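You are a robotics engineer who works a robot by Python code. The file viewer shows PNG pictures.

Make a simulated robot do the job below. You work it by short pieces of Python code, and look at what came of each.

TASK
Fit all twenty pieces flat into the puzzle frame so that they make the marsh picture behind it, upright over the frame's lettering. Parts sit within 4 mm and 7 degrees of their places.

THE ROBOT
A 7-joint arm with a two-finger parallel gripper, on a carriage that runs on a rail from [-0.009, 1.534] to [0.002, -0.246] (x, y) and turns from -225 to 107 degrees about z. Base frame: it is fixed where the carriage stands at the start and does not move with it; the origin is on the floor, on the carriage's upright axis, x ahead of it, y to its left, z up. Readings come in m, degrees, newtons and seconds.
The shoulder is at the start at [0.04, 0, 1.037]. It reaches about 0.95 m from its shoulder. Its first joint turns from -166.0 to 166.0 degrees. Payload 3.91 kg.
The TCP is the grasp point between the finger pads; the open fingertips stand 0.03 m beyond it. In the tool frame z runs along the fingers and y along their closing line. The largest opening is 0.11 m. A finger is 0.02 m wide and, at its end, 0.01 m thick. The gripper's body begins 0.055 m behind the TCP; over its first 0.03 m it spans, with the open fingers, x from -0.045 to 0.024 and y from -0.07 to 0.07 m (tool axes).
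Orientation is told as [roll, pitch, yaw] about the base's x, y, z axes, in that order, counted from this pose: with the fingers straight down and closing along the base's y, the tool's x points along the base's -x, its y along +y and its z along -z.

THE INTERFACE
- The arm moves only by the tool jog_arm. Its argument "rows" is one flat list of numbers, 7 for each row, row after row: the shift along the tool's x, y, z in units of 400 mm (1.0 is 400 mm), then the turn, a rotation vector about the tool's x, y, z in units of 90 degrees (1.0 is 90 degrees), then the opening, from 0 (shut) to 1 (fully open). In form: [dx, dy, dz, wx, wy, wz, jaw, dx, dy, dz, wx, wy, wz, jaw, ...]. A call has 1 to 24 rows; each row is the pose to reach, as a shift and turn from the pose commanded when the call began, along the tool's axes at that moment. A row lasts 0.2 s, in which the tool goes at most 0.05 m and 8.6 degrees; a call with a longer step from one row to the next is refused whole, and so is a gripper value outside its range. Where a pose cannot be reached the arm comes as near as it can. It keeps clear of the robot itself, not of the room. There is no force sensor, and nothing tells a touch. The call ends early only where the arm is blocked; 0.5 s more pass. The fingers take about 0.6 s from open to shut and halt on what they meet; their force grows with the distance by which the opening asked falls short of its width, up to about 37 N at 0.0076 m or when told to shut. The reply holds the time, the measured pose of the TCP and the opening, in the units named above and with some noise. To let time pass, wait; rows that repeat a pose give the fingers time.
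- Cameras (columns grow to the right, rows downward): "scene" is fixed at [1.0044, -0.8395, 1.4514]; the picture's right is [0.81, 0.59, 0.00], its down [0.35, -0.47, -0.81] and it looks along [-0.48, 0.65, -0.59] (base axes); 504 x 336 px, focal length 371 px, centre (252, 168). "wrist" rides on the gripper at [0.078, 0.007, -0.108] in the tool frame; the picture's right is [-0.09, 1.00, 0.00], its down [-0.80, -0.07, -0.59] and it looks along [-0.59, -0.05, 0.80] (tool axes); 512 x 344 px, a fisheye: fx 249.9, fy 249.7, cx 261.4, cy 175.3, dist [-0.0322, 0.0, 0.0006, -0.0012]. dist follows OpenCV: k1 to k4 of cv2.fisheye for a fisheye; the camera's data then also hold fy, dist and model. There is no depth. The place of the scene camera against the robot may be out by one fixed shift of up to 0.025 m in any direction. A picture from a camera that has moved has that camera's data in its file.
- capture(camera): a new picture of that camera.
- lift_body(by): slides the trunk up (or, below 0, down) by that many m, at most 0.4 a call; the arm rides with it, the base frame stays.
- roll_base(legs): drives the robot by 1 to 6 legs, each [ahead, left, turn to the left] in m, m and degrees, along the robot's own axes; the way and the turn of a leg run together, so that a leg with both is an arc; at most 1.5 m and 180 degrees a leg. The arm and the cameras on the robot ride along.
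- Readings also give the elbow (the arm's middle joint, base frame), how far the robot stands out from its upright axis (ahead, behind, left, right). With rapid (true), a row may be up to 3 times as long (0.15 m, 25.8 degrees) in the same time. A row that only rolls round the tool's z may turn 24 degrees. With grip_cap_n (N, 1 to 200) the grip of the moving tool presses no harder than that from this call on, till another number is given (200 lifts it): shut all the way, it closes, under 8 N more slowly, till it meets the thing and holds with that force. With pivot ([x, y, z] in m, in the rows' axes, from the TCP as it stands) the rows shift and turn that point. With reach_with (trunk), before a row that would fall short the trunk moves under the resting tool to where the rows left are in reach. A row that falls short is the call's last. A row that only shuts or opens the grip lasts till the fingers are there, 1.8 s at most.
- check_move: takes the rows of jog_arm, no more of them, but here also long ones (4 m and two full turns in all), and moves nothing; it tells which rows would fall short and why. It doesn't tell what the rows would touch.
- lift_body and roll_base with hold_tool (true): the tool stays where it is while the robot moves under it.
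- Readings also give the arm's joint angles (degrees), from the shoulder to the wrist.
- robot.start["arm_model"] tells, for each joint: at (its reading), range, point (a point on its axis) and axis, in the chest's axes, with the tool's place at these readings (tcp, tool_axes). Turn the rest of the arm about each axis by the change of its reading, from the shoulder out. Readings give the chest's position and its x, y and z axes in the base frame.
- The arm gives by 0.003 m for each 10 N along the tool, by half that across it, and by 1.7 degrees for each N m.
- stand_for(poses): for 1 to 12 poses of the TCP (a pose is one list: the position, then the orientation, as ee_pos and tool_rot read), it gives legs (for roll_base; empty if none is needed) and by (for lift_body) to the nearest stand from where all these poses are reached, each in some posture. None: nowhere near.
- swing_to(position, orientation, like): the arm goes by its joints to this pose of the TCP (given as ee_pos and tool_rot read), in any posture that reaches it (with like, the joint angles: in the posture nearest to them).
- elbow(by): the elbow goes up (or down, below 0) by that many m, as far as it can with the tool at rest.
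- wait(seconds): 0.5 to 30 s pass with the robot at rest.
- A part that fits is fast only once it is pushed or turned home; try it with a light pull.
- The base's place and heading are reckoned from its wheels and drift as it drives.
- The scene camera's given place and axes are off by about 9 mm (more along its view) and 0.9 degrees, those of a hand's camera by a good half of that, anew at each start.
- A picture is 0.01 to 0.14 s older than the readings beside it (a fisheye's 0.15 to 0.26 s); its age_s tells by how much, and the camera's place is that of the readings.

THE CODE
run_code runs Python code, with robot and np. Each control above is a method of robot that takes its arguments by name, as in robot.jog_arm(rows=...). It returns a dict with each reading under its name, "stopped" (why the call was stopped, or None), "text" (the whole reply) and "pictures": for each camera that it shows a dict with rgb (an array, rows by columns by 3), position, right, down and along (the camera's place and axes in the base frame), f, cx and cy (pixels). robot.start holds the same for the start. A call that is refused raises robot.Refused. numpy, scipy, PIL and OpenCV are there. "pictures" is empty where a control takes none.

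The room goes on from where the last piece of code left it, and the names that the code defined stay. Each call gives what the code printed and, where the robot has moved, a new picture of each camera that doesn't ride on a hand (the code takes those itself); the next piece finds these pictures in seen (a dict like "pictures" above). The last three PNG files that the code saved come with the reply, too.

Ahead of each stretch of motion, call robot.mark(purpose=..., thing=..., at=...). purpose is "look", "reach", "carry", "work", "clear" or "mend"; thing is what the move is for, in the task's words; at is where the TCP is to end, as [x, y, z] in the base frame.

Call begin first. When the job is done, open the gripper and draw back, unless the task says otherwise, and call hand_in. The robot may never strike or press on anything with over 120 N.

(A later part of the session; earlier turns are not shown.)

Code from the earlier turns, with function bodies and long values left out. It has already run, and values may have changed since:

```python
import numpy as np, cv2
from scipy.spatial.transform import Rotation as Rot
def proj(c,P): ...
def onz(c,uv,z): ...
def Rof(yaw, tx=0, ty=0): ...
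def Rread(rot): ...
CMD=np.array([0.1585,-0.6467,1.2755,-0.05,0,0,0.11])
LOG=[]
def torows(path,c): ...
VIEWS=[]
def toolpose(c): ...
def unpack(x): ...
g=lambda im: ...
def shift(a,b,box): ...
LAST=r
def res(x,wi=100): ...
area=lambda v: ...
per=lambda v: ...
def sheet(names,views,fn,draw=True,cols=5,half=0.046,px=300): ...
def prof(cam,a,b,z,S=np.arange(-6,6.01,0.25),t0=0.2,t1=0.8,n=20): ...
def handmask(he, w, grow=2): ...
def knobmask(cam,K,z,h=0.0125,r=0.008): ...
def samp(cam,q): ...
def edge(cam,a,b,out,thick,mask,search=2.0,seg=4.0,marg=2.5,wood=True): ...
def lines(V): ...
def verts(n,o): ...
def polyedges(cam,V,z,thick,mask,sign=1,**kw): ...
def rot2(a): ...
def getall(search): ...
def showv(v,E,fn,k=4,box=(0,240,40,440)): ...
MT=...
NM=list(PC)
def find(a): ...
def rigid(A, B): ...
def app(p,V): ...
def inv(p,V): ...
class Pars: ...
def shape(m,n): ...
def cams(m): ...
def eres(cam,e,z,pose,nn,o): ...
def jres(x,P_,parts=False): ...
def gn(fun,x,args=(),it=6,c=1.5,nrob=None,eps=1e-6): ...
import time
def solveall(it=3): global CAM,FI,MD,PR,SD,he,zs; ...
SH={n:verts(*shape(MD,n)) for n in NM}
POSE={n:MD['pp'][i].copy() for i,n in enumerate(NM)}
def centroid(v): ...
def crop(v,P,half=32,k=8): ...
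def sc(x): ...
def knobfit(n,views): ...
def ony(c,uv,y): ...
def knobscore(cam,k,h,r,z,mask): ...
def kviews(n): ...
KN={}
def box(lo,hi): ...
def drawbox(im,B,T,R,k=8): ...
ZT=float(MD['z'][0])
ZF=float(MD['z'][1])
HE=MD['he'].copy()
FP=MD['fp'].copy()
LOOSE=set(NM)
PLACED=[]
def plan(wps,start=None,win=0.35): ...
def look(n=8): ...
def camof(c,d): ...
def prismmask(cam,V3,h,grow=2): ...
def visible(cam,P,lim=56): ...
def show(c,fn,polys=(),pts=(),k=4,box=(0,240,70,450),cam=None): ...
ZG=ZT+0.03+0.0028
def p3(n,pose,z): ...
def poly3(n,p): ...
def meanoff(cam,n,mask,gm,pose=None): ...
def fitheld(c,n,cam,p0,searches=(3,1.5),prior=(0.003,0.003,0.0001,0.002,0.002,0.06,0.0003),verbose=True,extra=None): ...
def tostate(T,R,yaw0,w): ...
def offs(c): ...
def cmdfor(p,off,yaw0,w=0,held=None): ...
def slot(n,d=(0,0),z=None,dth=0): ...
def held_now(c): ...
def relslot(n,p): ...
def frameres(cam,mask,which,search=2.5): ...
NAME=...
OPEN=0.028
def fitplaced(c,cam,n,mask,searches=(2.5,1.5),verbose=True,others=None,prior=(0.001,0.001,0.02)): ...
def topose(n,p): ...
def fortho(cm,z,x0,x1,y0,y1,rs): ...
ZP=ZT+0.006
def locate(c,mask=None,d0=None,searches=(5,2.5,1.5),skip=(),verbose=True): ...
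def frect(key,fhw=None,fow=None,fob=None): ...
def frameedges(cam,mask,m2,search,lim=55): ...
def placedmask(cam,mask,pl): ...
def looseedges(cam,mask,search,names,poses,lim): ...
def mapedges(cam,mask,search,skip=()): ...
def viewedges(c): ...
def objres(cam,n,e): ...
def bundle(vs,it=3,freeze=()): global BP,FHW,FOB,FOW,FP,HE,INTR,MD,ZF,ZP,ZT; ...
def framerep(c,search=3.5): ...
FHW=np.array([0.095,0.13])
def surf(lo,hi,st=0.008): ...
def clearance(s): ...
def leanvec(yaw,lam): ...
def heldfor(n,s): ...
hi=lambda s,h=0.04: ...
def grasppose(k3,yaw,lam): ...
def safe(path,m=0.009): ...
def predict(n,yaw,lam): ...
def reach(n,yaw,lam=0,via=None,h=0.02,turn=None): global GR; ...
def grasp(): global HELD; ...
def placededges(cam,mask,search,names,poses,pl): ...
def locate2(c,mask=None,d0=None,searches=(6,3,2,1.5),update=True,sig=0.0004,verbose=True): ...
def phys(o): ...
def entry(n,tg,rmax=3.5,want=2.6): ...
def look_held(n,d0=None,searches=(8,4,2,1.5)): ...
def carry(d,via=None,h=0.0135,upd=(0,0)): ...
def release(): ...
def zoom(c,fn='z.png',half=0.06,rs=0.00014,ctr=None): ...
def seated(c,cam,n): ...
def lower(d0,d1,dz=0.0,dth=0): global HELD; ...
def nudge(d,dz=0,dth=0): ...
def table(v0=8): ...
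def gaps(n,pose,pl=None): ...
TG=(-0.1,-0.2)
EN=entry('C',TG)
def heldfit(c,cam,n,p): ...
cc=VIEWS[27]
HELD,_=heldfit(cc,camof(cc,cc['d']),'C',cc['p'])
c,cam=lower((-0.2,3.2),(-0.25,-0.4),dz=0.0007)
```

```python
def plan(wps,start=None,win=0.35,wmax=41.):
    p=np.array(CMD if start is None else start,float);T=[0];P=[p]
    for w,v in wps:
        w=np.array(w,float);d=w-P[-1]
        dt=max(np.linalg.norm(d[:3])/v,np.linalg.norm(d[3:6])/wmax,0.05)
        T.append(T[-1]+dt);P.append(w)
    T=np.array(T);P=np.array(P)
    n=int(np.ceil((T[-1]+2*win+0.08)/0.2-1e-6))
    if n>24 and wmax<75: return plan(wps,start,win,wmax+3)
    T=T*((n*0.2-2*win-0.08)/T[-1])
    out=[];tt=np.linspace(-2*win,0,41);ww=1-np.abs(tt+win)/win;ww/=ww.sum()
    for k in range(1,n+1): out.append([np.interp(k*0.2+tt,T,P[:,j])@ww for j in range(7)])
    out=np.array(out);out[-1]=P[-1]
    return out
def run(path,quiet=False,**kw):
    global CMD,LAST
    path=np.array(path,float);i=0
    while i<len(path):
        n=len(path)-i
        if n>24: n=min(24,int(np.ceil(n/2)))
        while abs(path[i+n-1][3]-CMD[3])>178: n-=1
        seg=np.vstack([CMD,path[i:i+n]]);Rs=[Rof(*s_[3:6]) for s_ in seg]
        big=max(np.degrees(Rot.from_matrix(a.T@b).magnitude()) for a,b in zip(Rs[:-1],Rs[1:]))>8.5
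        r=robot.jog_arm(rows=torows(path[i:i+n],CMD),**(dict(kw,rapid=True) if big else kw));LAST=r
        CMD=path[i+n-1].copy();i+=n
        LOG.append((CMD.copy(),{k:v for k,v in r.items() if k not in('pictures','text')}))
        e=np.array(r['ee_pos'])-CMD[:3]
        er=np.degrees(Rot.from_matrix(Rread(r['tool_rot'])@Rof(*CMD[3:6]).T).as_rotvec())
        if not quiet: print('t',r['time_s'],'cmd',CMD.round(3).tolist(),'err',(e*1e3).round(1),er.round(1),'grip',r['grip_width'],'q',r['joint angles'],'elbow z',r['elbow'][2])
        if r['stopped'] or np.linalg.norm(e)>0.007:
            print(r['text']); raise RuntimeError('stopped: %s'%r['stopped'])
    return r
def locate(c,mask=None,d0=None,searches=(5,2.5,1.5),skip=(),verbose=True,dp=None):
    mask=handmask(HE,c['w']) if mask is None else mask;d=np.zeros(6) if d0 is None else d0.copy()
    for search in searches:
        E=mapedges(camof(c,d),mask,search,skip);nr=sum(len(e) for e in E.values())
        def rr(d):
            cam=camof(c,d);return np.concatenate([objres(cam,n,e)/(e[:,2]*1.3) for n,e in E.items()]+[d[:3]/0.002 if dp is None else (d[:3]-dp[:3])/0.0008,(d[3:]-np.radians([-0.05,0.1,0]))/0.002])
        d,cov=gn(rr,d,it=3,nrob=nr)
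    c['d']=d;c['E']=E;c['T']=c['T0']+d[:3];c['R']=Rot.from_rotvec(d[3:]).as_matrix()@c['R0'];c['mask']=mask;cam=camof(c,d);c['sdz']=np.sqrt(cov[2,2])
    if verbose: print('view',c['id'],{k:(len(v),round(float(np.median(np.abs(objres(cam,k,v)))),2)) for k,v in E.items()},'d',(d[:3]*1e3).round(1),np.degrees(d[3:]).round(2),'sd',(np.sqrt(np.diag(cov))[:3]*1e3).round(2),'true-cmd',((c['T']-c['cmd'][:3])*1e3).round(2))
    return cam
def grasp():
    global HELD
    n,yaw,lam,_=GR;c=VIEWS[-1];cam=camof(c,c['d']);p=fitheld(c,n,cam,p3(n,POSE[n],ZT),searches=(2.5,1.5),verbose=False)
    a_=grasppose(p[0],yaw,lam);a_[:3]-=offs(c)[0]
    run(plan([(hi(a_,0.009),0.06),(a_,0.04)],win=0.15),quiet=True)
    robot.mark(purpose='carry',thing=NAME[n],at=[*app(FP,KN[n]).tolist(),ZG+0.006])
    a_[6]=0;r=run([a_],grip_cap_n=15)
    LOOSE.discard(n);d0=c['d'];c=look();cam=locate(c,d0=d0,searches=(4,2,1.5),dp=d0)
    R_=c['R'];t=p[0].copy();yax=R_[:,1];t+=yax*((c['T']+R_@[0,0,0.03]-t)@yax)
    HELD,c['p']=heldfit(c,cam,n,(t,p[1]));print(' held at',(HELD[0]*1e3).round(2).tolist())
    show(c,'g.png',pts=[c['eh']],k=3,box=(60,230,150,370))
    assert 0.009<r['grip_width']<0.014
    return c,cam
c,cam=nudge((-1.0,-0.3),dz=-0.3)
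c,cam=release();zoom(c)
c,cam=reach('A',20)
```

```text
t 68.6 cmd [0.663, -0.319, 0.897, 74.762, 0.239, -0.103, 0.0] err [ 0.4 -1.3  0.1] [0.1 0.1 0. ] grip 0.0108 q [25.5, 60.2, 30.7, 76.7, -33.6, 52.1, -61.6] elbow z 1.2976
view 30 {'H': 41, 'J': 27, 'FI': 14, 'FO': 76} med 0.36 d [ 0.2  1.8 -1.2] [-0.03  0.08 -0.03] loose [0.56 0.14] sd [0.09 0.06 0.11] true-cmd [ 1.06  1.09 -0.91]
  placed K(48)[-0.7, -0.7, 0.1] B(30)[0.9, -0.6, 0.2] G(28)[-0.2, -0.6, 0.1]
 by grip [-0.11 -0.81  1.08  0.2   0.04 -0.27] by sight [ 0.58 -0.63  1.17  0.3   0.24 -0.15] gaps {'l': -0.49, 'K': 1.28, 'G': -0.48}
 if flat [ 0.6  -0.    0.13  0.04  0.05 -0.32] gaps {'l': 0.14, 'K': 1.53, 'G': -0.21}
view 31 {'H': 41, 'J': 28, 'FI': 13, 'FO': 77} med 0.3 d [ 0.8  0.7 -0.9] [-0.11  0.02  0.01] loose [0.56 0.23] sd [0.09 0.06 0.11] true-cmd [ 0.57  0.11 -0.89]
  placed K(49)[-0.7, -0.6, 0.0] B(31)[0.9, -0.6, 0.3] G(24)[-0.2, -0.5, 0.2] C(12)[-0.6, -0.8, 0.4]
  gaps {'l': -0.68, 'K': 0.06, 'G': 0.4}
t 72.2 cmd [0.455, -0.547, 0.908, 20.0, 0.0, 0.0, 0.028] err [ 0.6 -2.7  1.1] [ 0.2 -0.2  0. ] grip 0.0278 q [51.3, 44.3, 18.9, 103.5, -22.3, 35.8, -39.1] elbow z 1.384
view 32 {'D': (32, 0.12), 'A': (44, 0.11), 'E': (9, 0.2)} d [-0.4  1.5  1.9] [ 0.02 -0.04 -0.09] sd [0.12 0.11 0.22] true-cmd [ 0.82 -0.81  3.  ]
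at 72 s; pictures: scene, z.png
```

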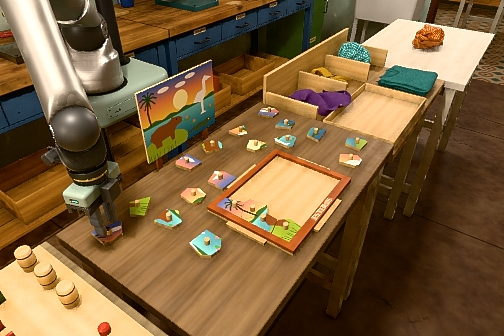

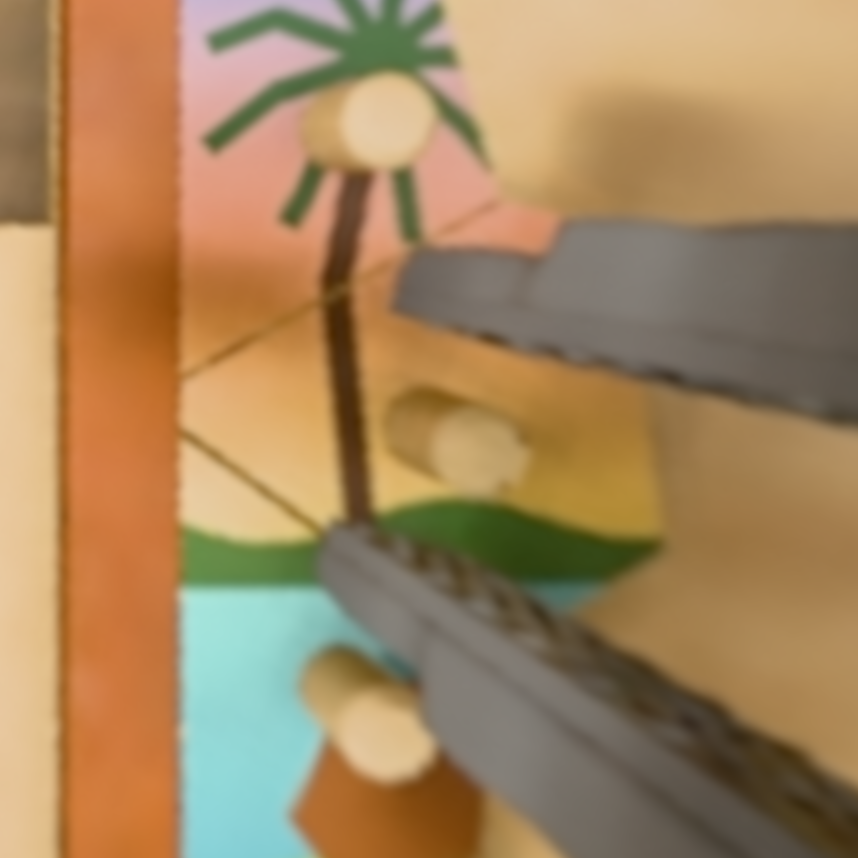

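```python
def entry(n,tg,rmax=12,want=2.3,pen=0.03):
    best=None
    for r_ in np.arange(0,rmax+.01,0.5):
        for a in np.arange(0,360,10 if r_<3 else 4) if r_ else [0]:
            d=np.array(tg)+r_*np.array([np.cos(np.radians(a)),np.sin(np.radians(a))]);s_=min(phys(gaps(n,np.r_[app(FP,d*1e-3),FP[2]])),want)-pen*r_
            if best is None or s_>best[0]:best=(s_,d)
    print(' entry',best[1].round(2),{k:round(v,2) for k,v in gaps(n,topose(n,slot(n,best[1]*1e-3))).items()},'| target',tg,{k:round(v,2) for k,v in gaps(n,topose(n,slot(n,np.array(tg)*1e-3))).items()})
    return best[1]
TG=(-0.5,-0.7);EN=entry('A',TG)
c,cam=grasp();c,cam=carry(EN)
```

```text
entry [ 1.58 11.12] {'t': 1.73, 'C': 1.16} | target (-0.5, -0.7) {'t': -0.36, 'K': 0.19, 'C': 0.02}
t 74.6 cmd [0.455, -0.545, 0.886, 20.0, 0.0, 0.0, 0.0] err [-0.1 -1.5  2.9] [0.  0.  0.2] grip 0.011 q [50.2, 46.4, 17.7, 103.5, -23.3, 33.8, -38.4] elbow z 1.3763
view 33 {'D': (38, 0.1)} d [-0.7  0.7  1.4] [-0.12  0.13 -0.01] sd [0.23 0.24 0.35] true-cmd [-0.15 -1.06  3.65]
 piece A [31  8  1  1 17] dx mm [-0.28 -0.26  0.75] [ 0.01 -0.   -0.11] inset 0.02 sd [0.29 0.09 0.52] 0.13 med 0.25
 held at [-0.74, -0.15, 32.5]
t 77.7 cmd [0.612, -0.275, 0.907, 41.635, -0.069, -0.055, 0.0] err [ 0.3 -1.6  1.6] [-0.1 -0.1  0.1] grip 0.0109 q [19.9, 51.1, 23.5, 90.9, -26.9, 43.7, -26.1] elbow z 1.3491
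view 34 {'L': 6, 'F': 39, 'J': 48, 'FI': 20, 'FO': 78} med 0.26 d [-0.6  1.5  0.8] [0.08 0.06 0.01] loose [0.28 0.47] sd [0.08 0.08 0.11] true-cmd [ 0.52 -0.56  1.14]
  placed K(45)[-0.7, -0.5, -0.0] B(6)[1.0, -0.7, 0.2] G(18)[-0.3, -0.7, -0.0] C(9)[-0.9, -0.8, 0.8]
 by grip [ 1.93 10.84 12.81  0.1  -0.1  -0.22] by sight [ 1.6  11.05 12.8   0.23  0.04  0.14] gaps {'t': 1.66, 'C': 0.71}
at 78 s; pictures: scene, g.png, a.png
```

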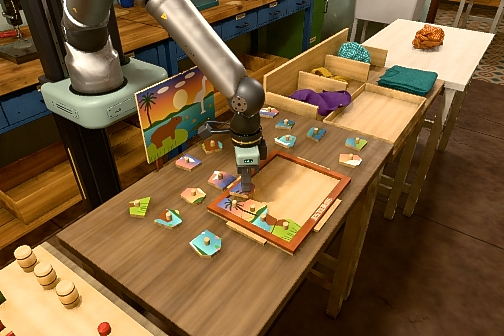

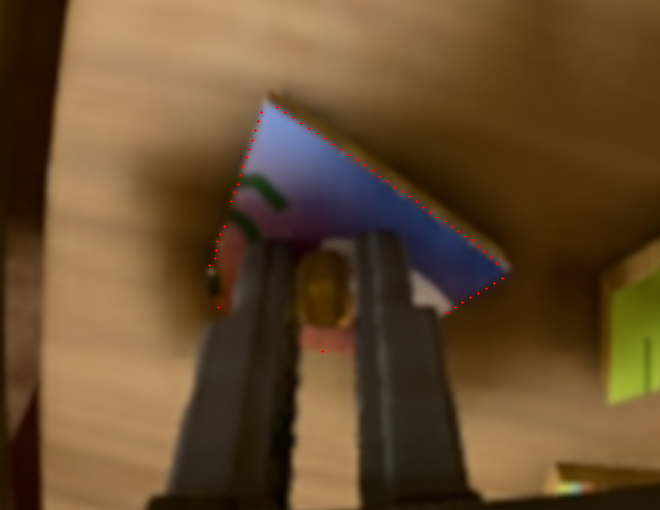

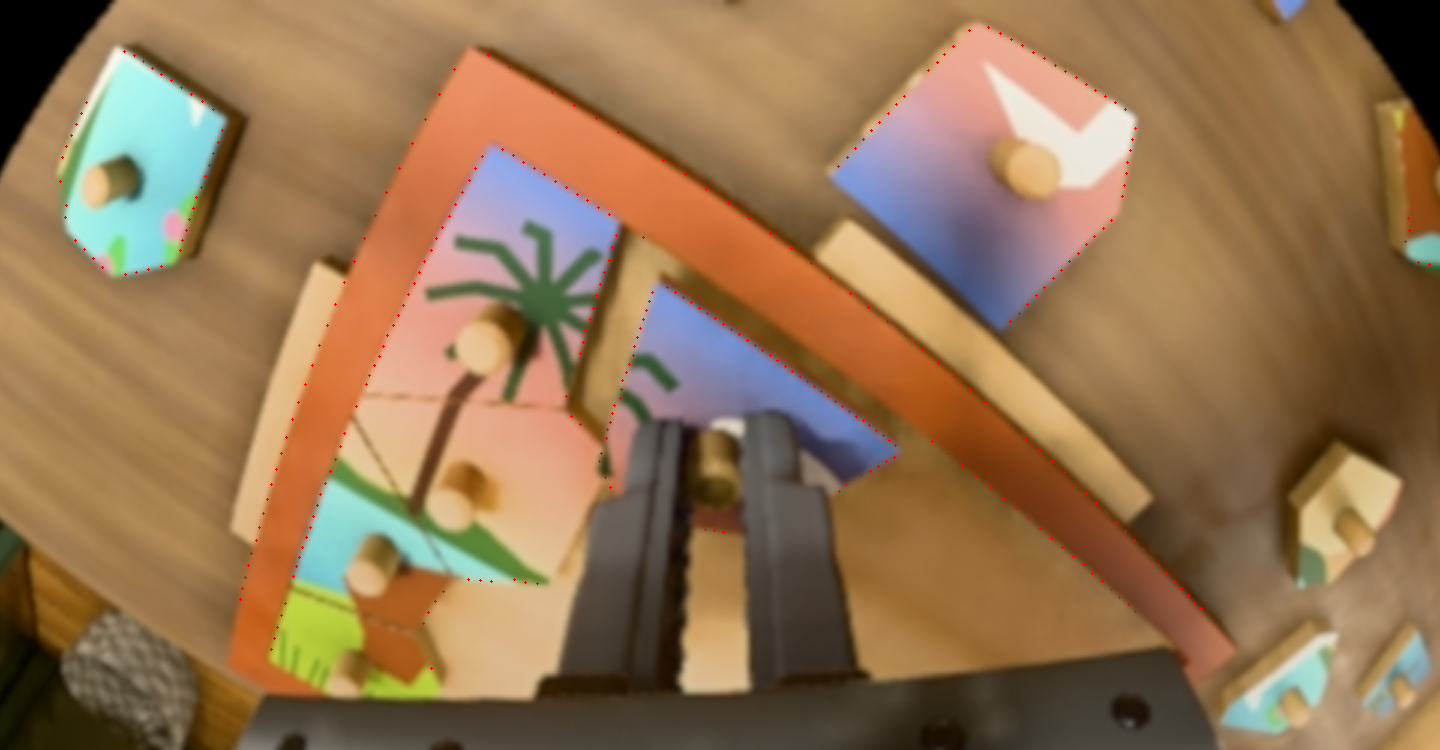

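```python
def lower(d0,d1,dz=0.0007,dth=0,v=0.02):
    global HELD
    n=GR[0];c=VIEWS[-1];q=c['q'];p=c['p'];rv=Rot.from_matrix(q[1]@p[1].T).as_rotvec();Rq=Rot.from_rotvec([0,0,rv[2]*0.5]).as_matrix()@p[1];t=p[0]+0.5*(q[0]-p[0])
    HELD=(c['R'].T@(t-c['T']),c['R'].T@Rq)
    o=offs(c);yaw=CMD[3];d0=np.array(d0)*1e-3;d1=np.array(d1)*1e-3
    top=cmdfor(slot(n,d0,ZP+0.0102,dth),o,yaw);a_=cmdfor(slot(n,d0,ZP+dz+0.0008,dth),o,yaw);b_=cmdfor(slot(n,d1,ZP+dz,dth),o,yaw)
    run(plan([(top,0.025),(a_,0.03),(a_,1),(b_,v)],win=0.12))
    c,cam=look_held(n,d0=c['d'],searches=(4,2,1.5));seated(c,cam,n);zoom(c);return c,cam
def release():
    n=GR[0];c0=VIEWS[-1];robot.mark(purpose='clear',thing=NAME[n],at=(CMD[:3]+[0,0,0.03]).tolist())
    s_=CMD.copy();s_[6]=OPEN;run([s_],quiet=True)
    POSE[n]=(topose(n,c0['q'])+topose(n,c0['p']))/2;PLACED.append(n)
    c=look();cam=locate2(c,d0=c0['d'],searches=(4,2,1.5));print('  gaps',{k:round(v,2) for k,v in gaps(n,POSE[n]).items()})
    return c,cam
c,cam=lower((1.3,13),(-0.5,-0.9))
```

```text
t 79.5 cmd [0.61, -0.287, 0.894, 41.677, -0.172, 0.04, 0.0] err [ 0.6 -2.5  0.5] [-0.   0.  -0.2] grip 0.0109 q [20.8, 52.1, 22.9, 91.1, -27.3, 42.4, -27.1] elbow z 1.3458
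view 35 {'F': 44, 'J': 52, 'FI': 15, 'FO': 68} med 0.21 d [-0.3  2.4 -0. ] [0.21 0.01 0.05] loose [0.22 0.46] sd [0.07 0.07 0.09] true-cmd [ 0.57 -0.48  0.17]
  placed K(35)[-0.8, -0.5, 0.0] G(17)[-0.4, -0.8, -0.1] C(4)[-1.0, -0.7, 0.7]
 by grip [-0.42 -0.71 -0.27  0.2  -0.05 -0.06] by sight [-0.39 -0.62 -0.28  0.2   0.03  0.14] gaps {'t': -0.33, 'K': 0.0, 'C': -0.51}
 if flat [-0.44 -0.83  0.1   0.    0.01  0.13] gaps {'t': -0.37, 'K': -0.19, 'C': -0.52}
at 80 s; pictures: scene, z.png
```

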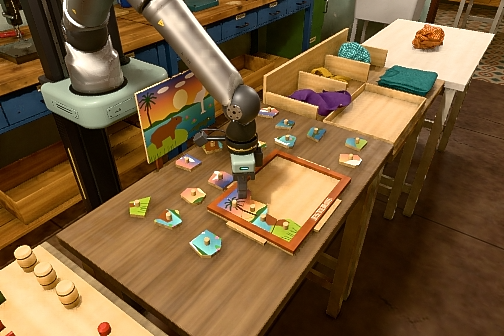

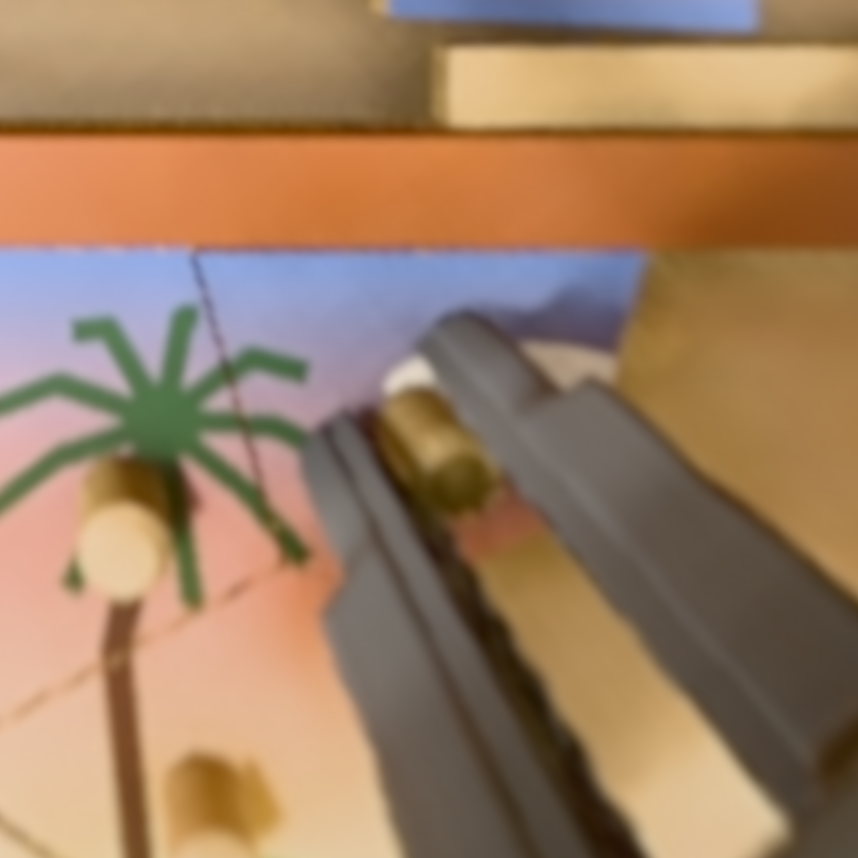

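```python
c,cam=release()
c,cam=reach('H',25)
TG=(-0.6,-0.9);EN=entry('H',TG)
c,cam=grasp();c,cam=carry(EN)
```

```text
view 36 {'F': 43, 'J': 52, 'FI': 15, 'FO': 67} med 0.17 d [0.1 1.3 0.5] [ 0.15 -0.02  0.01] loose [0.22 0.43] sd [0.07 0.07 0.09] true-cmd [ 0.8  -0.78  0.11]
  placed K(36)[-0.8, -0.5, -0.0] G(17)[-0.5, -0.8, -0.1] A(25)[-0.6, -0.5, 0.3]
  gaps {'t': -0.55, 'K': 0.03, 'C': -0.32}
t 82.1 cmd [0.513, -0.351, 0.908, 25.0, 0.0, 0.0, 0.028] err [-0.  -0.9 -0.8] [-0.1  0.   0.3] grip 0.028 q [28.2, 41.3, 18.3, 110.3, -23.3, 32.0, -19.4] elbow z 1.3983
view 37 {'L': (20, 0.2), 'I': (52, 0.16), 'H': (30, 0.16), 'D': (32, 0.12), 'F': (20, 0.14), 'J': (28, 0.14), 'E': (48, 0.19), 'FO': (5, 0.44)} d [-1.4  0.9  1.5] [-0.1  -0.05 -0.12] sd [0.04 0.06 0.04] true-cmd [-1.29 -1.33  0.21]
 entry [0.65 1.27] {'C': 1.77, 'A': 2.06} | target (-0.6, -0.9) {'C': -0.21, 'A': 0.01}
t 84.6 cmd [0.515, -0.349, 0.889, 25.0, 0.0, 0.0, 0.0] err [ 1.3 -0.9  1. ] [-0.1  0.   0.3] grip 0.0107 q [26.8, 43.6, 17.2, 109.6, -24.1, 30.3, -18.4] elbow z 1.3878
view 38 {'I': (56, 0.13), 'D': (28, 0.14), 'J': (27, 0.19), 'E': (46, 0.16)} d [-0.7  1.3 -0.1] [-0.15  0.07 -0.12] sd [0.05 0.07 0.06] true-cmd [0.4  0.15 0.23]
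 piece H [18 14 13  2  2  3] dx mm [ 0.16 -0.16 -0.06] [0.02 0.02 0.58] inset 0.09 sd [0.14 0.07 0.27] 0.2 med 0.28
 held at [1.97, -0.21, 32.7]
t 87.2 cmd [0.657, -0.261, 0.908, 42.808, -0.031, -0.129, 0.0] err [ 1.6 -1.6 -0.4] [-0.  -0.1  0.1] grip 0.0107 q [17.0, 56.2, 24.2, 79.9, -26.7, 49.3, -27.9] elbow z 1.322
view 39 {'F': 12, 'J': 15, 'FI': 34, 'FO': 84} med 0.26 d [-0.6  1.4  0.5] [0.05 0.15 0.02] loose [0.61 0.4 ] sd [0.08 0.12 0.15] true-cmd [ 0.18  0.03 -0.88]
  placed K(17)[-0.8, -0.4, -0.1] B(25)[0.6, -0.4, -0.1] G(19)[-0.5, -0.5, 0.1] C(8)[-1.2, -0.6, 1.2] A(38)[-0.6, -0.4, 0.4]
 by grip [ 0.36  1.1  12.49  0.31 -0.06 -0.05] by sight [ 0.57  0.76 12.44  0.3   0.42 -0.21] gaps {'C': 0.88, 'A': 1.66}
at 87 s; pictures: scene, g.png, a.png
```

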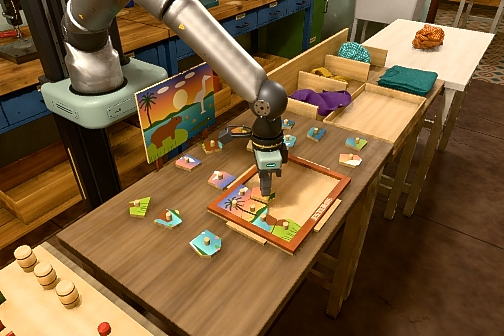

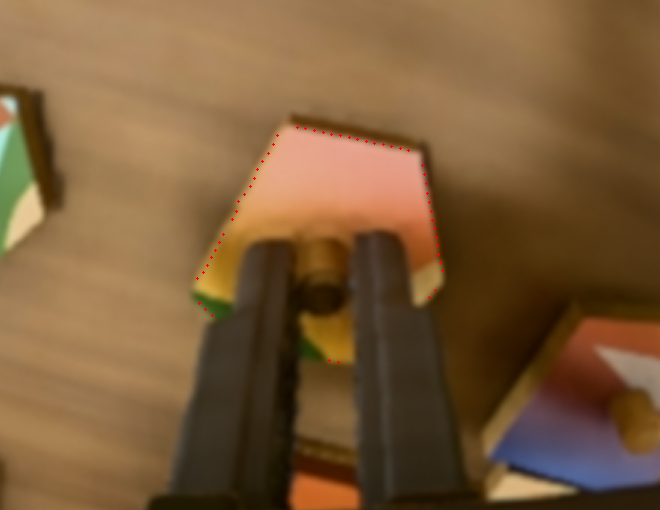

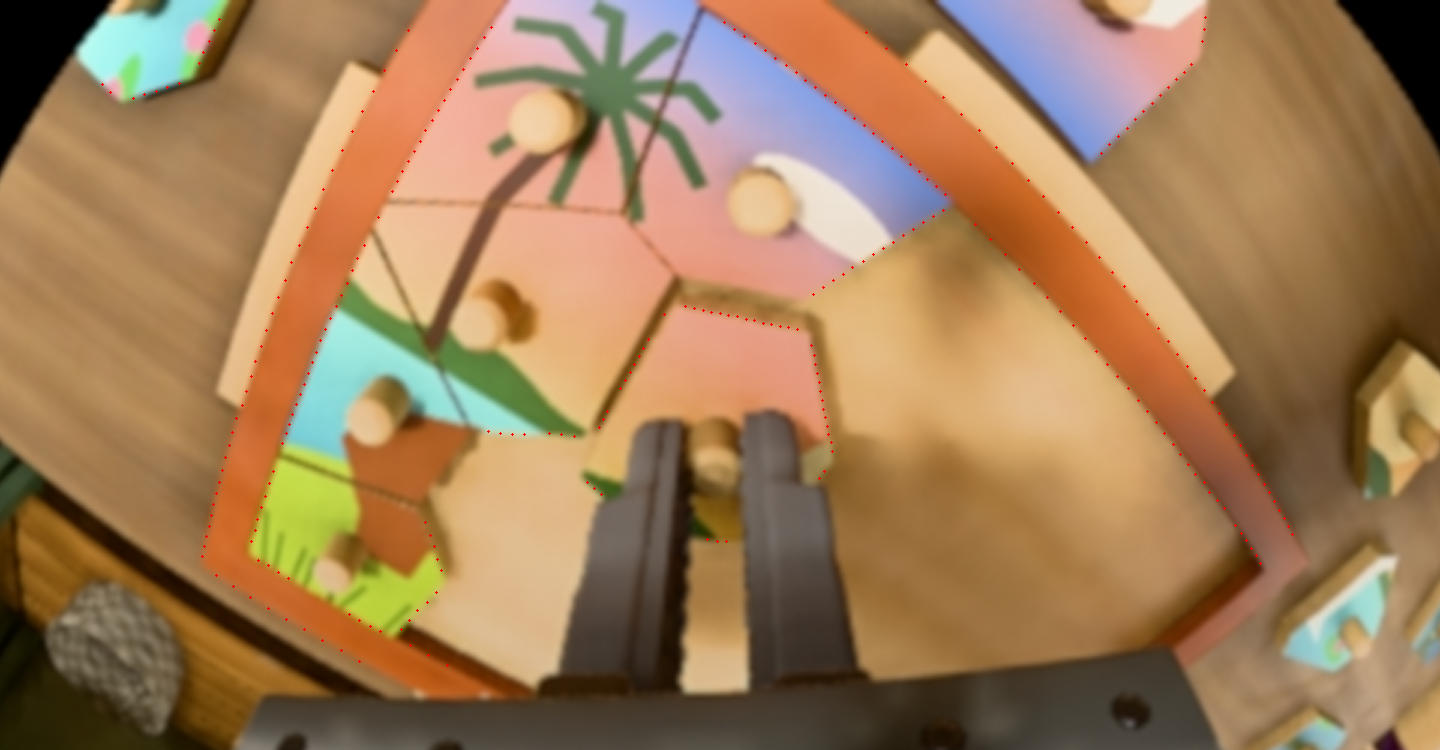

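```python
def seam(cam,a,b,mask,search=2.0,seg=5.0,marg=3.0):
    L=np.linalg.norm(proj(cam,a)-proj(cam,b))
    if L<2*marg+3:return np.zeros((0,4))
    ns=max(1,int(round((L-2*marg)/seg)));m=5;t=(marg+(L-2*marg)*(np.arange(ns*m)+.5)/(ns*m))/L
    P=a+(b-a)*t[:,None];u=proj(cam,P);d=proj(cam,P+(b-a)*0.01)-u;d/=np.linalg.norm(d,axis=1)[:,None];nr=np.c_[d[:,1],-d[:,0]]
    S=np.arange(-4.5,4.51,0.5);q=u[:,None]+nr[:,None]*S[None,:,None];qi=np.clip(q.round().astype(int),0,[511,343])
    ok=~mask[qi[...,1],qi[...,0]].any(1).reshape(ns,m).any(1);I=samp(cam,q).reshape(ns,m,len(S),3).mean(1);u=u.reshape(ns,m,2).mean(1);nr=nr.reshape(ns,m,2).mean(1)
    D=np.arange(-search,search+.01,0.1);sd=S[None]-D[:,None];A=np.stack([np.ones_like(sd),sd,np.exp(-sd**2/2/1.1**2)],-1);Pi=np.linalg.pinv(A);out=[]
    for i in np.where(ok)[0]:
        co=Pi@I[i];cost=((A@co-I[i])**2).sum((1,2));dep=-co[:,2].sum(1);cost[dep<=0]=1e9;j=np.argmin(cost);rms=np.sqrt(cost[j]/(3*len(S)))
        if 0<j<len(D)-1 and dep[j]>25 and dep[j]>14*rms: out.append([*(u[i]+nr[i]*D[j]),np.hypot(0.25,4*rms/dep[j]),dep[j]/co[j,0].sum()])
    return np.array(out).reshape(-1,4)
def locate2(c,mask=None,d0=None,searches=(6,3,2,1.5),update=True,sig=0.0004,verbose=True):
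    mask=handmask(HE,c['w']) if mask is None else mask;d=np.zeros(6) if d0 is None else d0.copy();pl=list(PLACED);dp={n:np.zeros(3) for n in pl};lo=np.zeros(2)
    def pz(n,x): 
        k=app(POSE[n],KN[n])+x[:2];th=POSE[n][2]+x[2];return np.r_[k-rot2(th)@KN[n],th]
    LN={n:lines(SH[n]) for n in NM}
    for search in searches:
        cam=camof(c,d);E=mapedges(cam,mask,search);cur={n:pz(n,dp[n]) for n in pl};EP=placededges(cam,mask,search,pl,cur,pl);ES={}
        if search<=3:
            km=mask|knobmask(cam,[app(cur[a],KN[a]) for a in pl],ZP)
            for m in MT:
                a,i,b,j=m[0],int(m[1]),m[3],int(m[4])
                if a in pl and b in pl:
                    Va,Vb=app(cur[a],SH[a]),app(cur[b],SH[b]);p0=(Va[i]+Vb[(j+1)%len(Vb)])/2;p1=(Va[(i+1)%len(Va)]+Vb[j])/2
                    if not visible(cam,np.r_[(p0+p1)/2,ZP],50):continue
                    r=seam(cam,np.r_[p0,ZP],np.r_[p1,ZP],km)
                    if len(r)>1:ES[a,b]=(np.c_[r,np.full(len(r),i)],np.c_[r,np.full(len(r),j)])
        ns=[n for n in pl if n in EP or any(n in k for k in ES)];ix={n:8+3*j for j,n in enumerate(ns)}
        for k_ in('FI','FO'):
            if k_ in E:E[k_][:,2]=np.hypot(E[k_][:,2],0.2)
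        nr=sum(map(len,E.values()))+sum(map(len,EP.values()))+sum(len(v[0]) for v in ES.values())
        cache={}
        def back(key,e,z,x,cam):
            k=(key,x[:6].tobytes())
            if k not in cache:
                P=onz(cam,np.stack([e[:,:2],e[:,:2]+[1,0],e[:,:2]+[0,1]]),z)[...,:2];cache[k]=(P[0],P[1]-P[0],P[2]-P[0])
            return cache[k]
        def er(key,e,z,pose,ln,x,cam):
            P,gx,gy=back(key,e,z,x,cam);i=e[:,4].astype(int);N=ln[0][i]@rot2(pose[2]).T
            return (np.sum((P-pose[:2])*N,1)-ln[1][i])/np.hypot((gx*N).sum(1),(gy*N).sum(1))
        th0=np.array([(POSE[n][2]-FP[2]+np.pi)%(2*np.pi)-np.pi for n in ns])
        def rr(x):
            cam=camof(c,x[:6]);o=[];ps={n:pz(n,x[ix[n]:ix[n]+3]) for n in ns}
            for n,e in E.items(): o.append(((er(n,e,ZF,FP,lines(frect(n)),x,cam)+e[:,5]*MD['wb'][0]*(1 if n=='FI' else -1)) if len(n)==2 else er(n,e,ZT,POSE[n]+[*x[6:8],0],LN[n],x,cam))/(e[:,2]*1.3))
            for n,e in EP.items(): o.append(er('p'+n,e,ZP,ps[n],LN[n],x,cam)/(e[:,2]*1.3))
            for (a,b),(ea,eb) in ES.items(): o.append((er('s'+a+b,ea,ZP,ps[a],LN[a],x,cam)-er('s'+a+b,eb,ZP,ps[b],LN[b],x,cam))/2/(ea[:,2]*1.3))
            return np.concatenate(o+[x[:3]/0.002,(x[3:6]-np.radians([0.03,0.08,0]))/0.002,(x[6:8]-[0.0004,0.0003])/0.0004,(x[8:].reshape(-1,3)/[sig,sig,sig/0.04]).ravel(),(x[10::3]+th0)/0.012])
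        x,cov=gn(rr,np.concatenate([d,lo]+[dp[n] for n in ns]),it=2,nrob=nr);d,lo=x[:6],x[6:8]
        for n in ns:dp[n]=x[ix[n]:ix[n]+3]
    c['d']=d;c['E']=E;c['EP']=EP;c['ES']=ES;c['T']=c['T0']+d[:3];c['R']=Rot.from_rotvec(d[3:]).as_matrix()@c['R0'];c['mask']=mask;cam=camof(c,d)
    if verbose:
        print('view',c['id'],{k:len(v) for k,v in E.items()},'med',np.median(np.abs(rr(x)[:nr])).round(2),'d',(d[:3]*1e3).round(1),np.degrees(d[3:]).round(2),'sd',(np.sqrt(np.diag(cov))[:3]*1e3).round(2),'true-cmd',((c['T']-c['cmd'][:3])*1e3).round(2))
        print('  placed',' '.join(f"{n}{relslot(n,p3(n,pz(n,dp[n]),ZP))[[0,1,5]].round(1).tolist()}" for n in ns))
    if update:
        for n in ns:POSE[n]=pz(n,dp[n])
    return cam
t0=time.time();locate2(c,c['mask'],d0=c['d'],searches=(2,1.5));print(time.time()-t0,{k:(len(v[0]),np.median(v[0][:,3]).round(2)) for k,v in c['ES'].items()})
c['p']=held_now(c);c['q']=c['p']
c,cam=lower((1.2,2.2),(-0.7,-0.9))
```

```text
view 39 {'F': 12, 'J': 15, 'FI': 34, 'FO': 84} med 0.28 d [-0.6  1.4  0.6] [0.09 0.15 0.02] sd [0.08 0.11 0.14] true-cmd [ 0.19  0.02 -0.81]
  placed K[-0.6, -0.3, -0.2] B[0.4, -0.4, -0.1] G[-0.9, -0.5, 0.1] C[-1.2, -0.7, 0.4] A[-0.6, -0.3, 0.5]
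0.9522891044616699 {('K', 'A'): (14, np.float64(0.36)), ('K', 'C'): (12, np.float64(0.15)), ('A', 'C'): (3, np.float64(0.14)), ('C', 'G'): (11, np.float64(0.31)), ('G', 'B'): (8, np.float64(0.27))}
t 88.5 cmd [0.656, -0.263, 0.897, 42.855, -0.381, -0.076, 0.0] err [ 0.8 -1.4 -0.7] [0.1 0.2 0. ] grip 0.0107 q [16.8, 57.4, 23.6, 79.4, -27.0, 48.9, -27.9] elbow z 1.3134
view 40 {'F': 12, 'J': 15, 'FI': 28, 'FO': 73} med 0.29 d [-0.2  2.4  0.5] [0.09 0.1  0.04] sd [0.07 0.1  0.14] true-cmd [ 1.09  0.08 -0.77]
  placed K[-0.6, -0.3, -0.2] B[0.6, -0.4, -0.1] G[-0.9, -0.4, 0.2] C[-1.0, -0.7, 0.1] A[-0.5, -0.2, 0.5]
 by grip [ 0.04 -0.78  0.74  0.12  0.27 -0.08] by sight [ 0.57 -0.37  0.65 -0.03  0.71 -0.04] gaps {'C': 0.33, 'A': 1.08}
 if flat [ 0.73 -0.08  0.07 -0.02  0.1   0.26] gaps {'C': 0.58, 'A': 1.42}
at 88 s; pictures: scene, z.png
```

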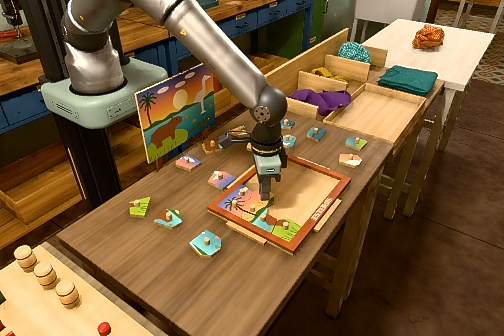

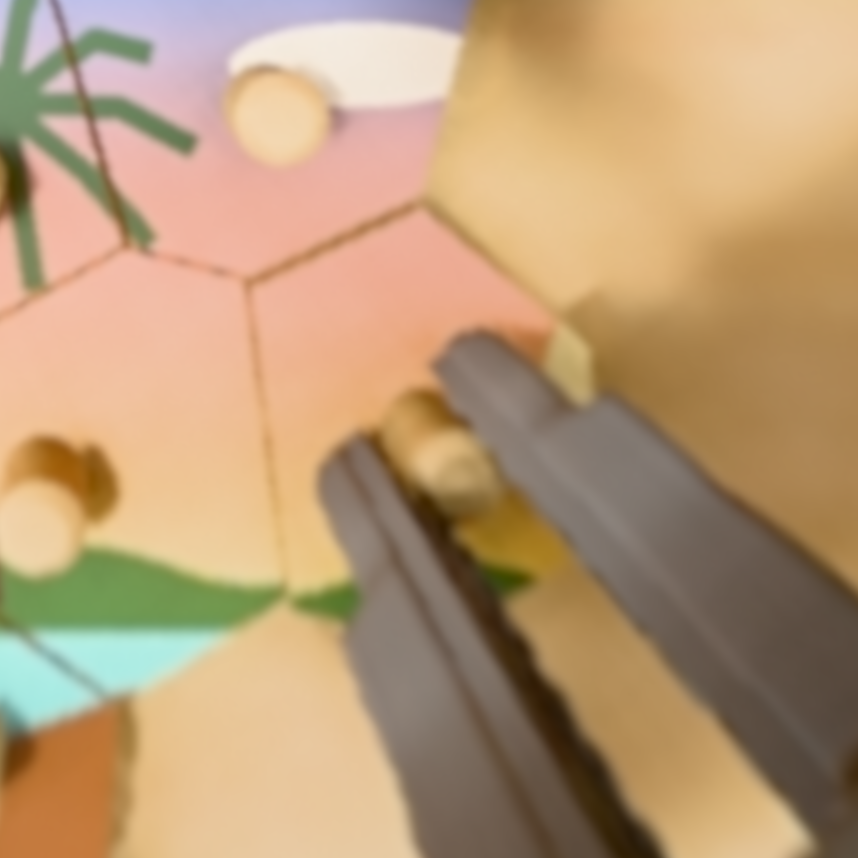

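```python
c,cam=nudge((-1.1,0.0))
c,cam=release();zoom(c)
c,cam=reach('L',-15,33);show(c,'a.png',pts=c['E'].values(),k=3)
```

```text
t 89.2 cmd [0.655, -0.263, 0.897, 42.855, -0.381, -0.076, 0.0] err [ 1.3 -0.8 -1.1] [0.1 0.2 0. ] grip 0.0107 q [16.8, 57.1, 23.6, 80.0, -27.0, 48.6, -27.7] elbow z 1.3142
view 41 {'F': 12, 'J': 16, 'FI': 28, 'FO': 73} med 0.25 d [-0.4  0.9  0.5] [0.05 0.02 0.08] sd [0.07 0.1  0.14] true-cmd [ 0.61 -0.31 -0.46]
  placed K[-0.5, -0.3, -0.2] B[0.8, -0.4, -0.1] G[-0.9, -0.4, 0.2] C[-0.8, -0.8, -0.2] A[-0.8, -0.3, 0.2]
 by grip [-1.49 -1.17  1.05  0.09  0.17 -0.03] by sight [-1.69 -1.1   1.07  0.09 -0.11 -0.04] gaps {'C': 0.07, 'A': -0.89}
 if flat [-1.06 -0.73  0.1   0.   -0.    0.16] gaps {'C': 0.28, 'A': -0.11}
view 42 {'F': 12, 'J': 16, 'FI': 28, 'FO': 73} med 0.27 d [-0.6  1.5  0.9] [0.12 0.03 0.09] sd [0.07 0.1  0.13] true-cmd [ 0.28  0.26 -0.06]
  placed K[-0.5, -0.3, -0.2] B[0.8, -0.4, -0.1] G[-0.7, -0.4, 0.2] C[-0.9, -0.6, -0.4] A[-0.7, -0.3, 0.1] H[-1.6, -0.6, -0.1]
  gaps {'C': 0.28, 'A': -0.68}
t 92.8 cmd [0.423, -0.164, 0.908, -15.0, 8.541, 31.876, 0.028] err [-0.3 -2.3  1.4] [-0.2  0.4 -0.1] grip 0.0277 q [9.1, 46.0, 18.0, 108.4, -1.1, 58.3, 23.2] elbow z 1.3772
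view 43 {'L': (20, 0.14), 'I': (33, 0.1), 'T': (20, 0.28), 'N': (37, 0.17), 'O': (11, 0.1), 'S': (15, 0.09)} d [0.6 1.2 0.8] [ 0.18  0.13 -0.21] sd [0.08 0.08 0.08] true-cmd [ 0.81 -0.86  1.38]
at 93 s; pictures: scene, z.png, a.png
```

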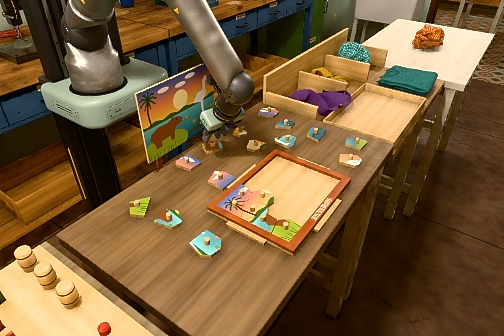

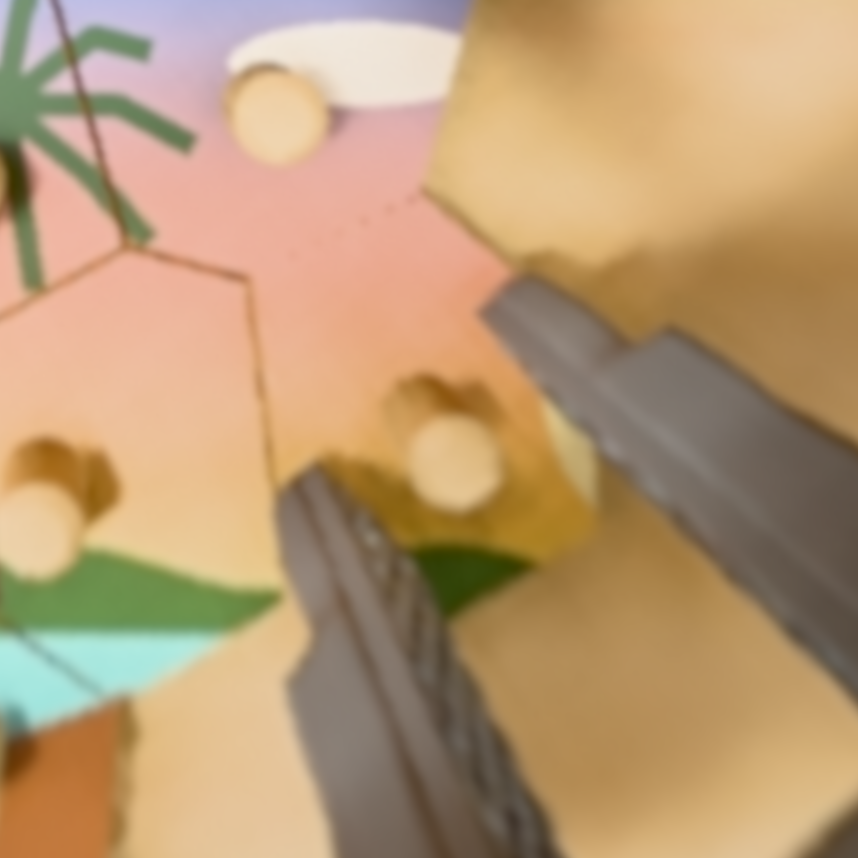

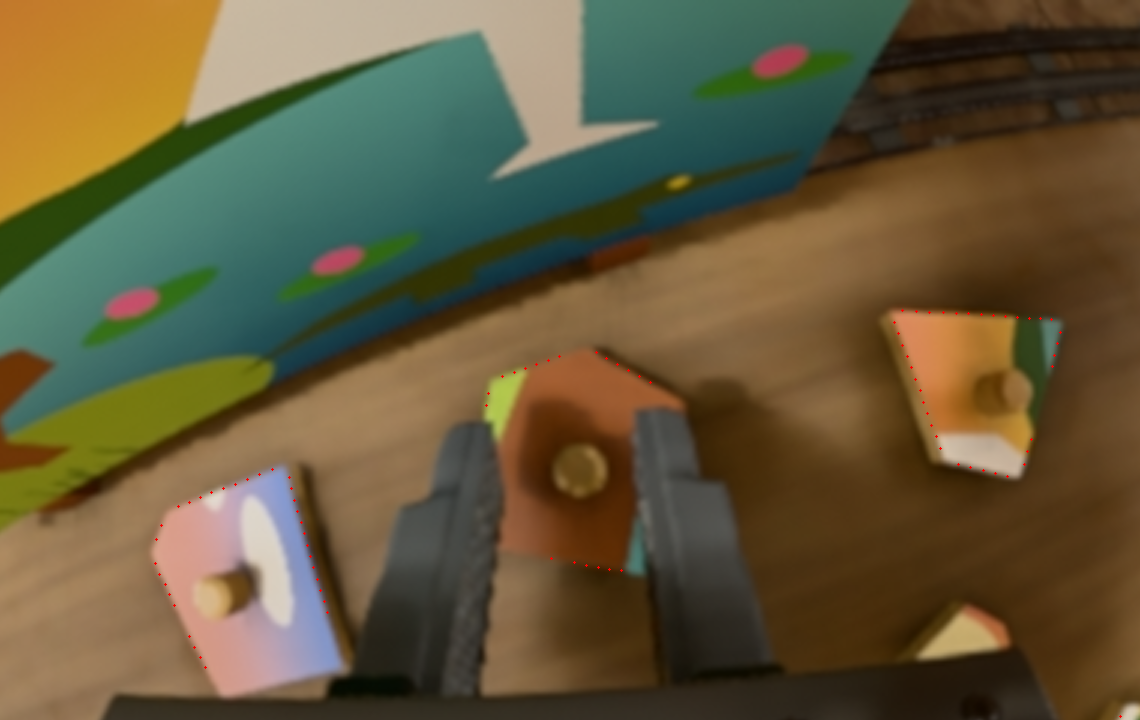

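```python
_plan0=plan
def _loc(s,sg):
    s=np.array(s,float);s[4:6]=rot2(sg*np.radians(s[3]))@s[4:6];return s
def plan(wps,start=None,win=0.35,wmax=41.):
    p=_loc(CMD if start is None else start,-1);T=[0];P=[p]
    for w,v in wps:
        w=_loc(w,-1);d=w-P[-1]
        dt=max(np.linalg.norm(d[:3])/v,np.linalg.norm(d[3:6])/wmax,0.05)
        T.append(T[-1]+dt);P.append(w)
    T=np.array(T);P=np.array(P)
    n=int(np.ceil((T[-1]+2*win+0.08)/0.2-1e-6))
    if n>24 and wmax<75: return plan(wps,start,win,wmax+3)
    T=T*((n*0.2-2*win-0.08)/T[-1])
    out=[];tt=np.linspace(-2*win,0,41);ww=1-np.abs(tt+win)/win;ww/=ww.sum()
    for k in range(1,n+1): out.append([np.interp(k*0.2+tt,T,P[:,j])@ww for j in range(7)])
    out[-1]=P[-1]
    return np.array([_loc(s,1) for s in out])
TG=(-1.0,-1.1);EN=entry('L',TG,want=2.6)
c,cam=grasp();c,cam=carry(EN,upd=(0.015,0))
```

```text
entry [1.   2.36] {'B': 2.06, 'G': 3.11, 'C': 3.33, 'H': 2.0} | target (-1.0, -1.1) {'B': 0.94, 'G': -0.5, 'C': -0.2, 'H': 0.97}
t 95.1 cmd [0.423, -0.162, 0.887, -15.0, 8.541, 31.876, 0.0] err [ 2.1 -2.4  2.4] [0.1 0.4 0.2] grip 0.0111 q [8.3, 48.7, 17.4, 107.3, -1.6, 56.9, 23.0] elbow z 1.3616
view 44 {'I': (37, 0.12), 'N': (43, 0.14), 'O': (14, 0.18)} d [ 0.6  1.  -0.5] [-0.05 -0.06 -0.15] sd [0.06 0.1  0.07] true-cmd [ 2.51 -0.83  1.24]
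 piece L [14  5 13 10  0  0] dx mm [ 0.36 -0.27  0.01] [ 0.   -0.   -0.22] inset 0.06 sd [0.1  0.05 0.28] 0.29 med 0.26
 held at [-5.03, -0.17, 35.02]
t 100.1 cmd [0.704, -0.264, 0.907, 119.175, -29.016, -16.617, 0.0] err [-1.2 -0.3 -0.5] [ 0.2  0.2 -0.3] grip 0.011 q [5.8, 58.4, 20.1, 80.5, -69.0, 50.6, -65.5] elbow z 1.3077
view 45 {'F': 26, 'J': 10, 'E': 17, 'FI': 20, 'FO': 88} med 0.27 d [ 0.1  2.3 -0.8] [-0.22 -0.04  0.03] sd [0.15 0.1  0.16] true-cmd [ 0.15  1.48 -2.16]
  placed K[-0.7, -0.2, 0.1] B[0.3, -0.2, -0.0] G[-1.0, -0.1, 0.3] C[-0.6, -0.6, -0.6] A[-0.8, -0.1, 0.1] H[-1.6, -0.4, -0.1]
 by grip [-0.38  3.9  10.75 -0.04 -0.18 -0.36] by sight [-0.41  3.74 10.7  -0.06 -0.18 -0.63] gaps {'B': 3.5, 'G': 3.93, 'C': 2.67, 'H': 0.28}
at 100 s; pictures: scene, g.png, a.png
```

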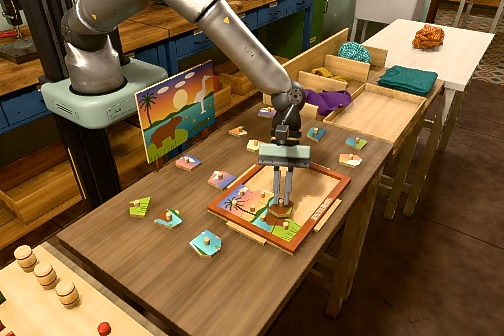

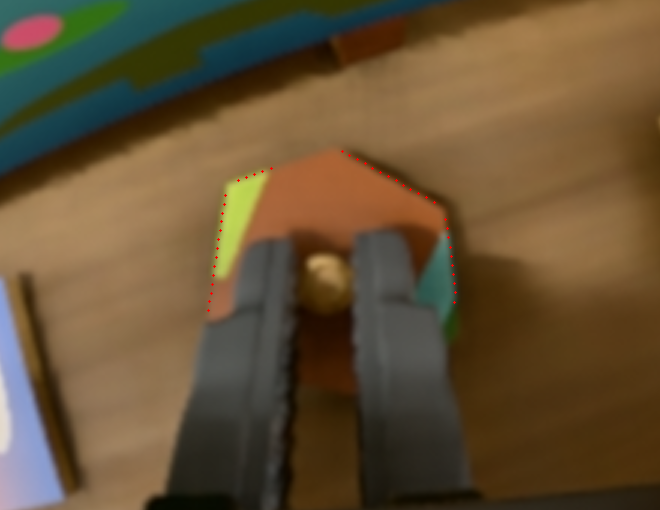

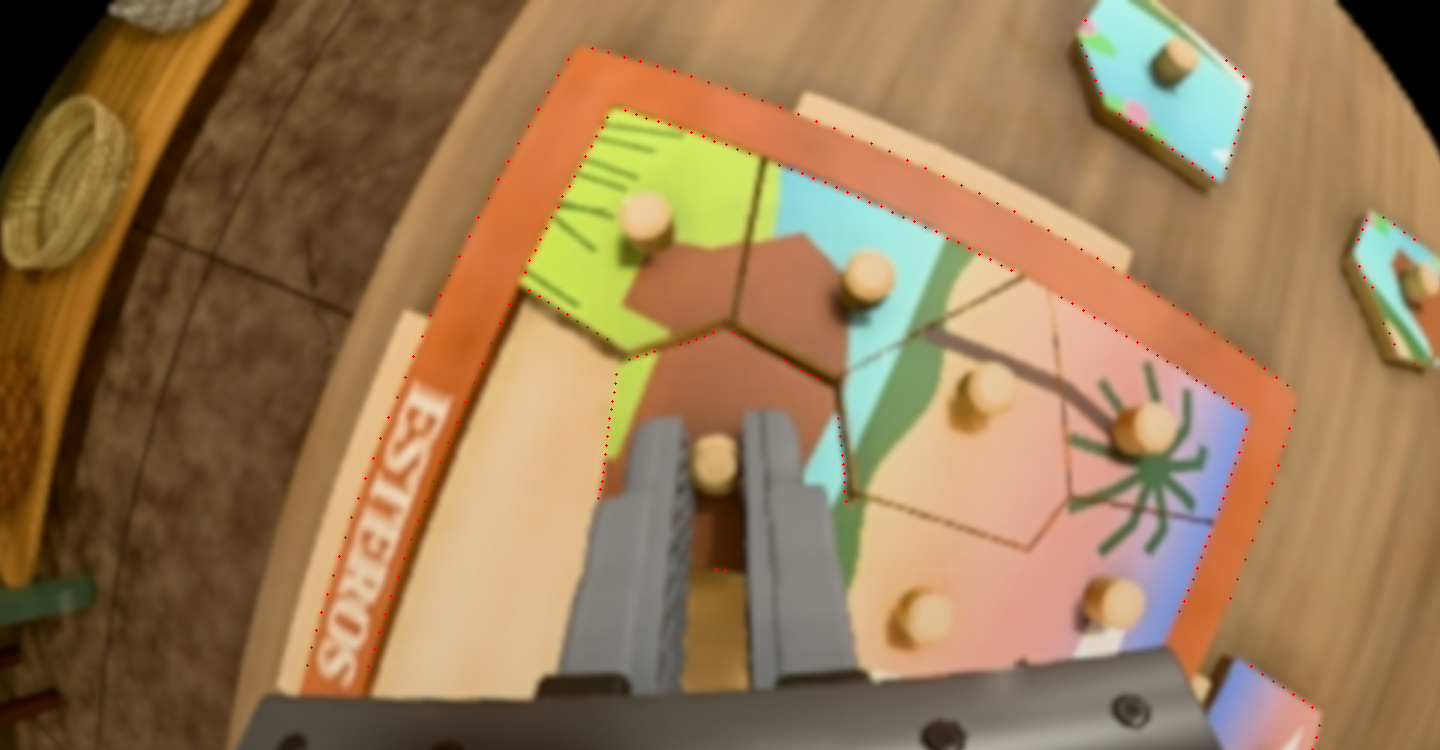

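```python
c,cam=lower((1.6,3.2),(-0.9,-1.0))
```

```text
t 101.4 cmd [0.703, -0.269, 0.897, 119.712, -28.825, -16.701, 0.0] err [ 1.2 -0.7 -0.6] [ 0.1  0.  -0.1] grip 0.011 q [5.9, 59.4, 19.5, 80.3, -69.8, 49.5, -65.4] elbow z 1.3005
view 46 {'F': 28, 'J': 11, 'E': 15, 'FI': 18, 'FO': 90} med 0.27 d [-0.9  2.6 -0.6] [-0.17 -0.09 -0.08] sd [0.13 0.09 0.15] true-cmd [ 0.93  2.05 -2.32]
  placed K[-0.9, -0.2, 0.2] B[0.2, -0.2, -0.0] G[-1.1, -0.1, 0.3] C[-0.6, -0.6, -0.6] A[-0.9, -0.1, 0.2] H[-1.6, -0.3, -0.1]
 by grip [-0.   -0.45  0.57 -0.03 -0.19  0.02] by sight [ 0.08 -0.3   0.52 -0.05 -0.19  0.62] gaps {'B': 0.19, 'G': 0.01, 'C': 0.68, 'H': 1.83}
 if flat [ 0.12 -0.31  0.08 -0.    0.    0.71] gaps {'B': 0.15, 'G': -0.02, 'C': 0.69, 'H': 1.85}
at 101 s; pictures: scene, z.png
```

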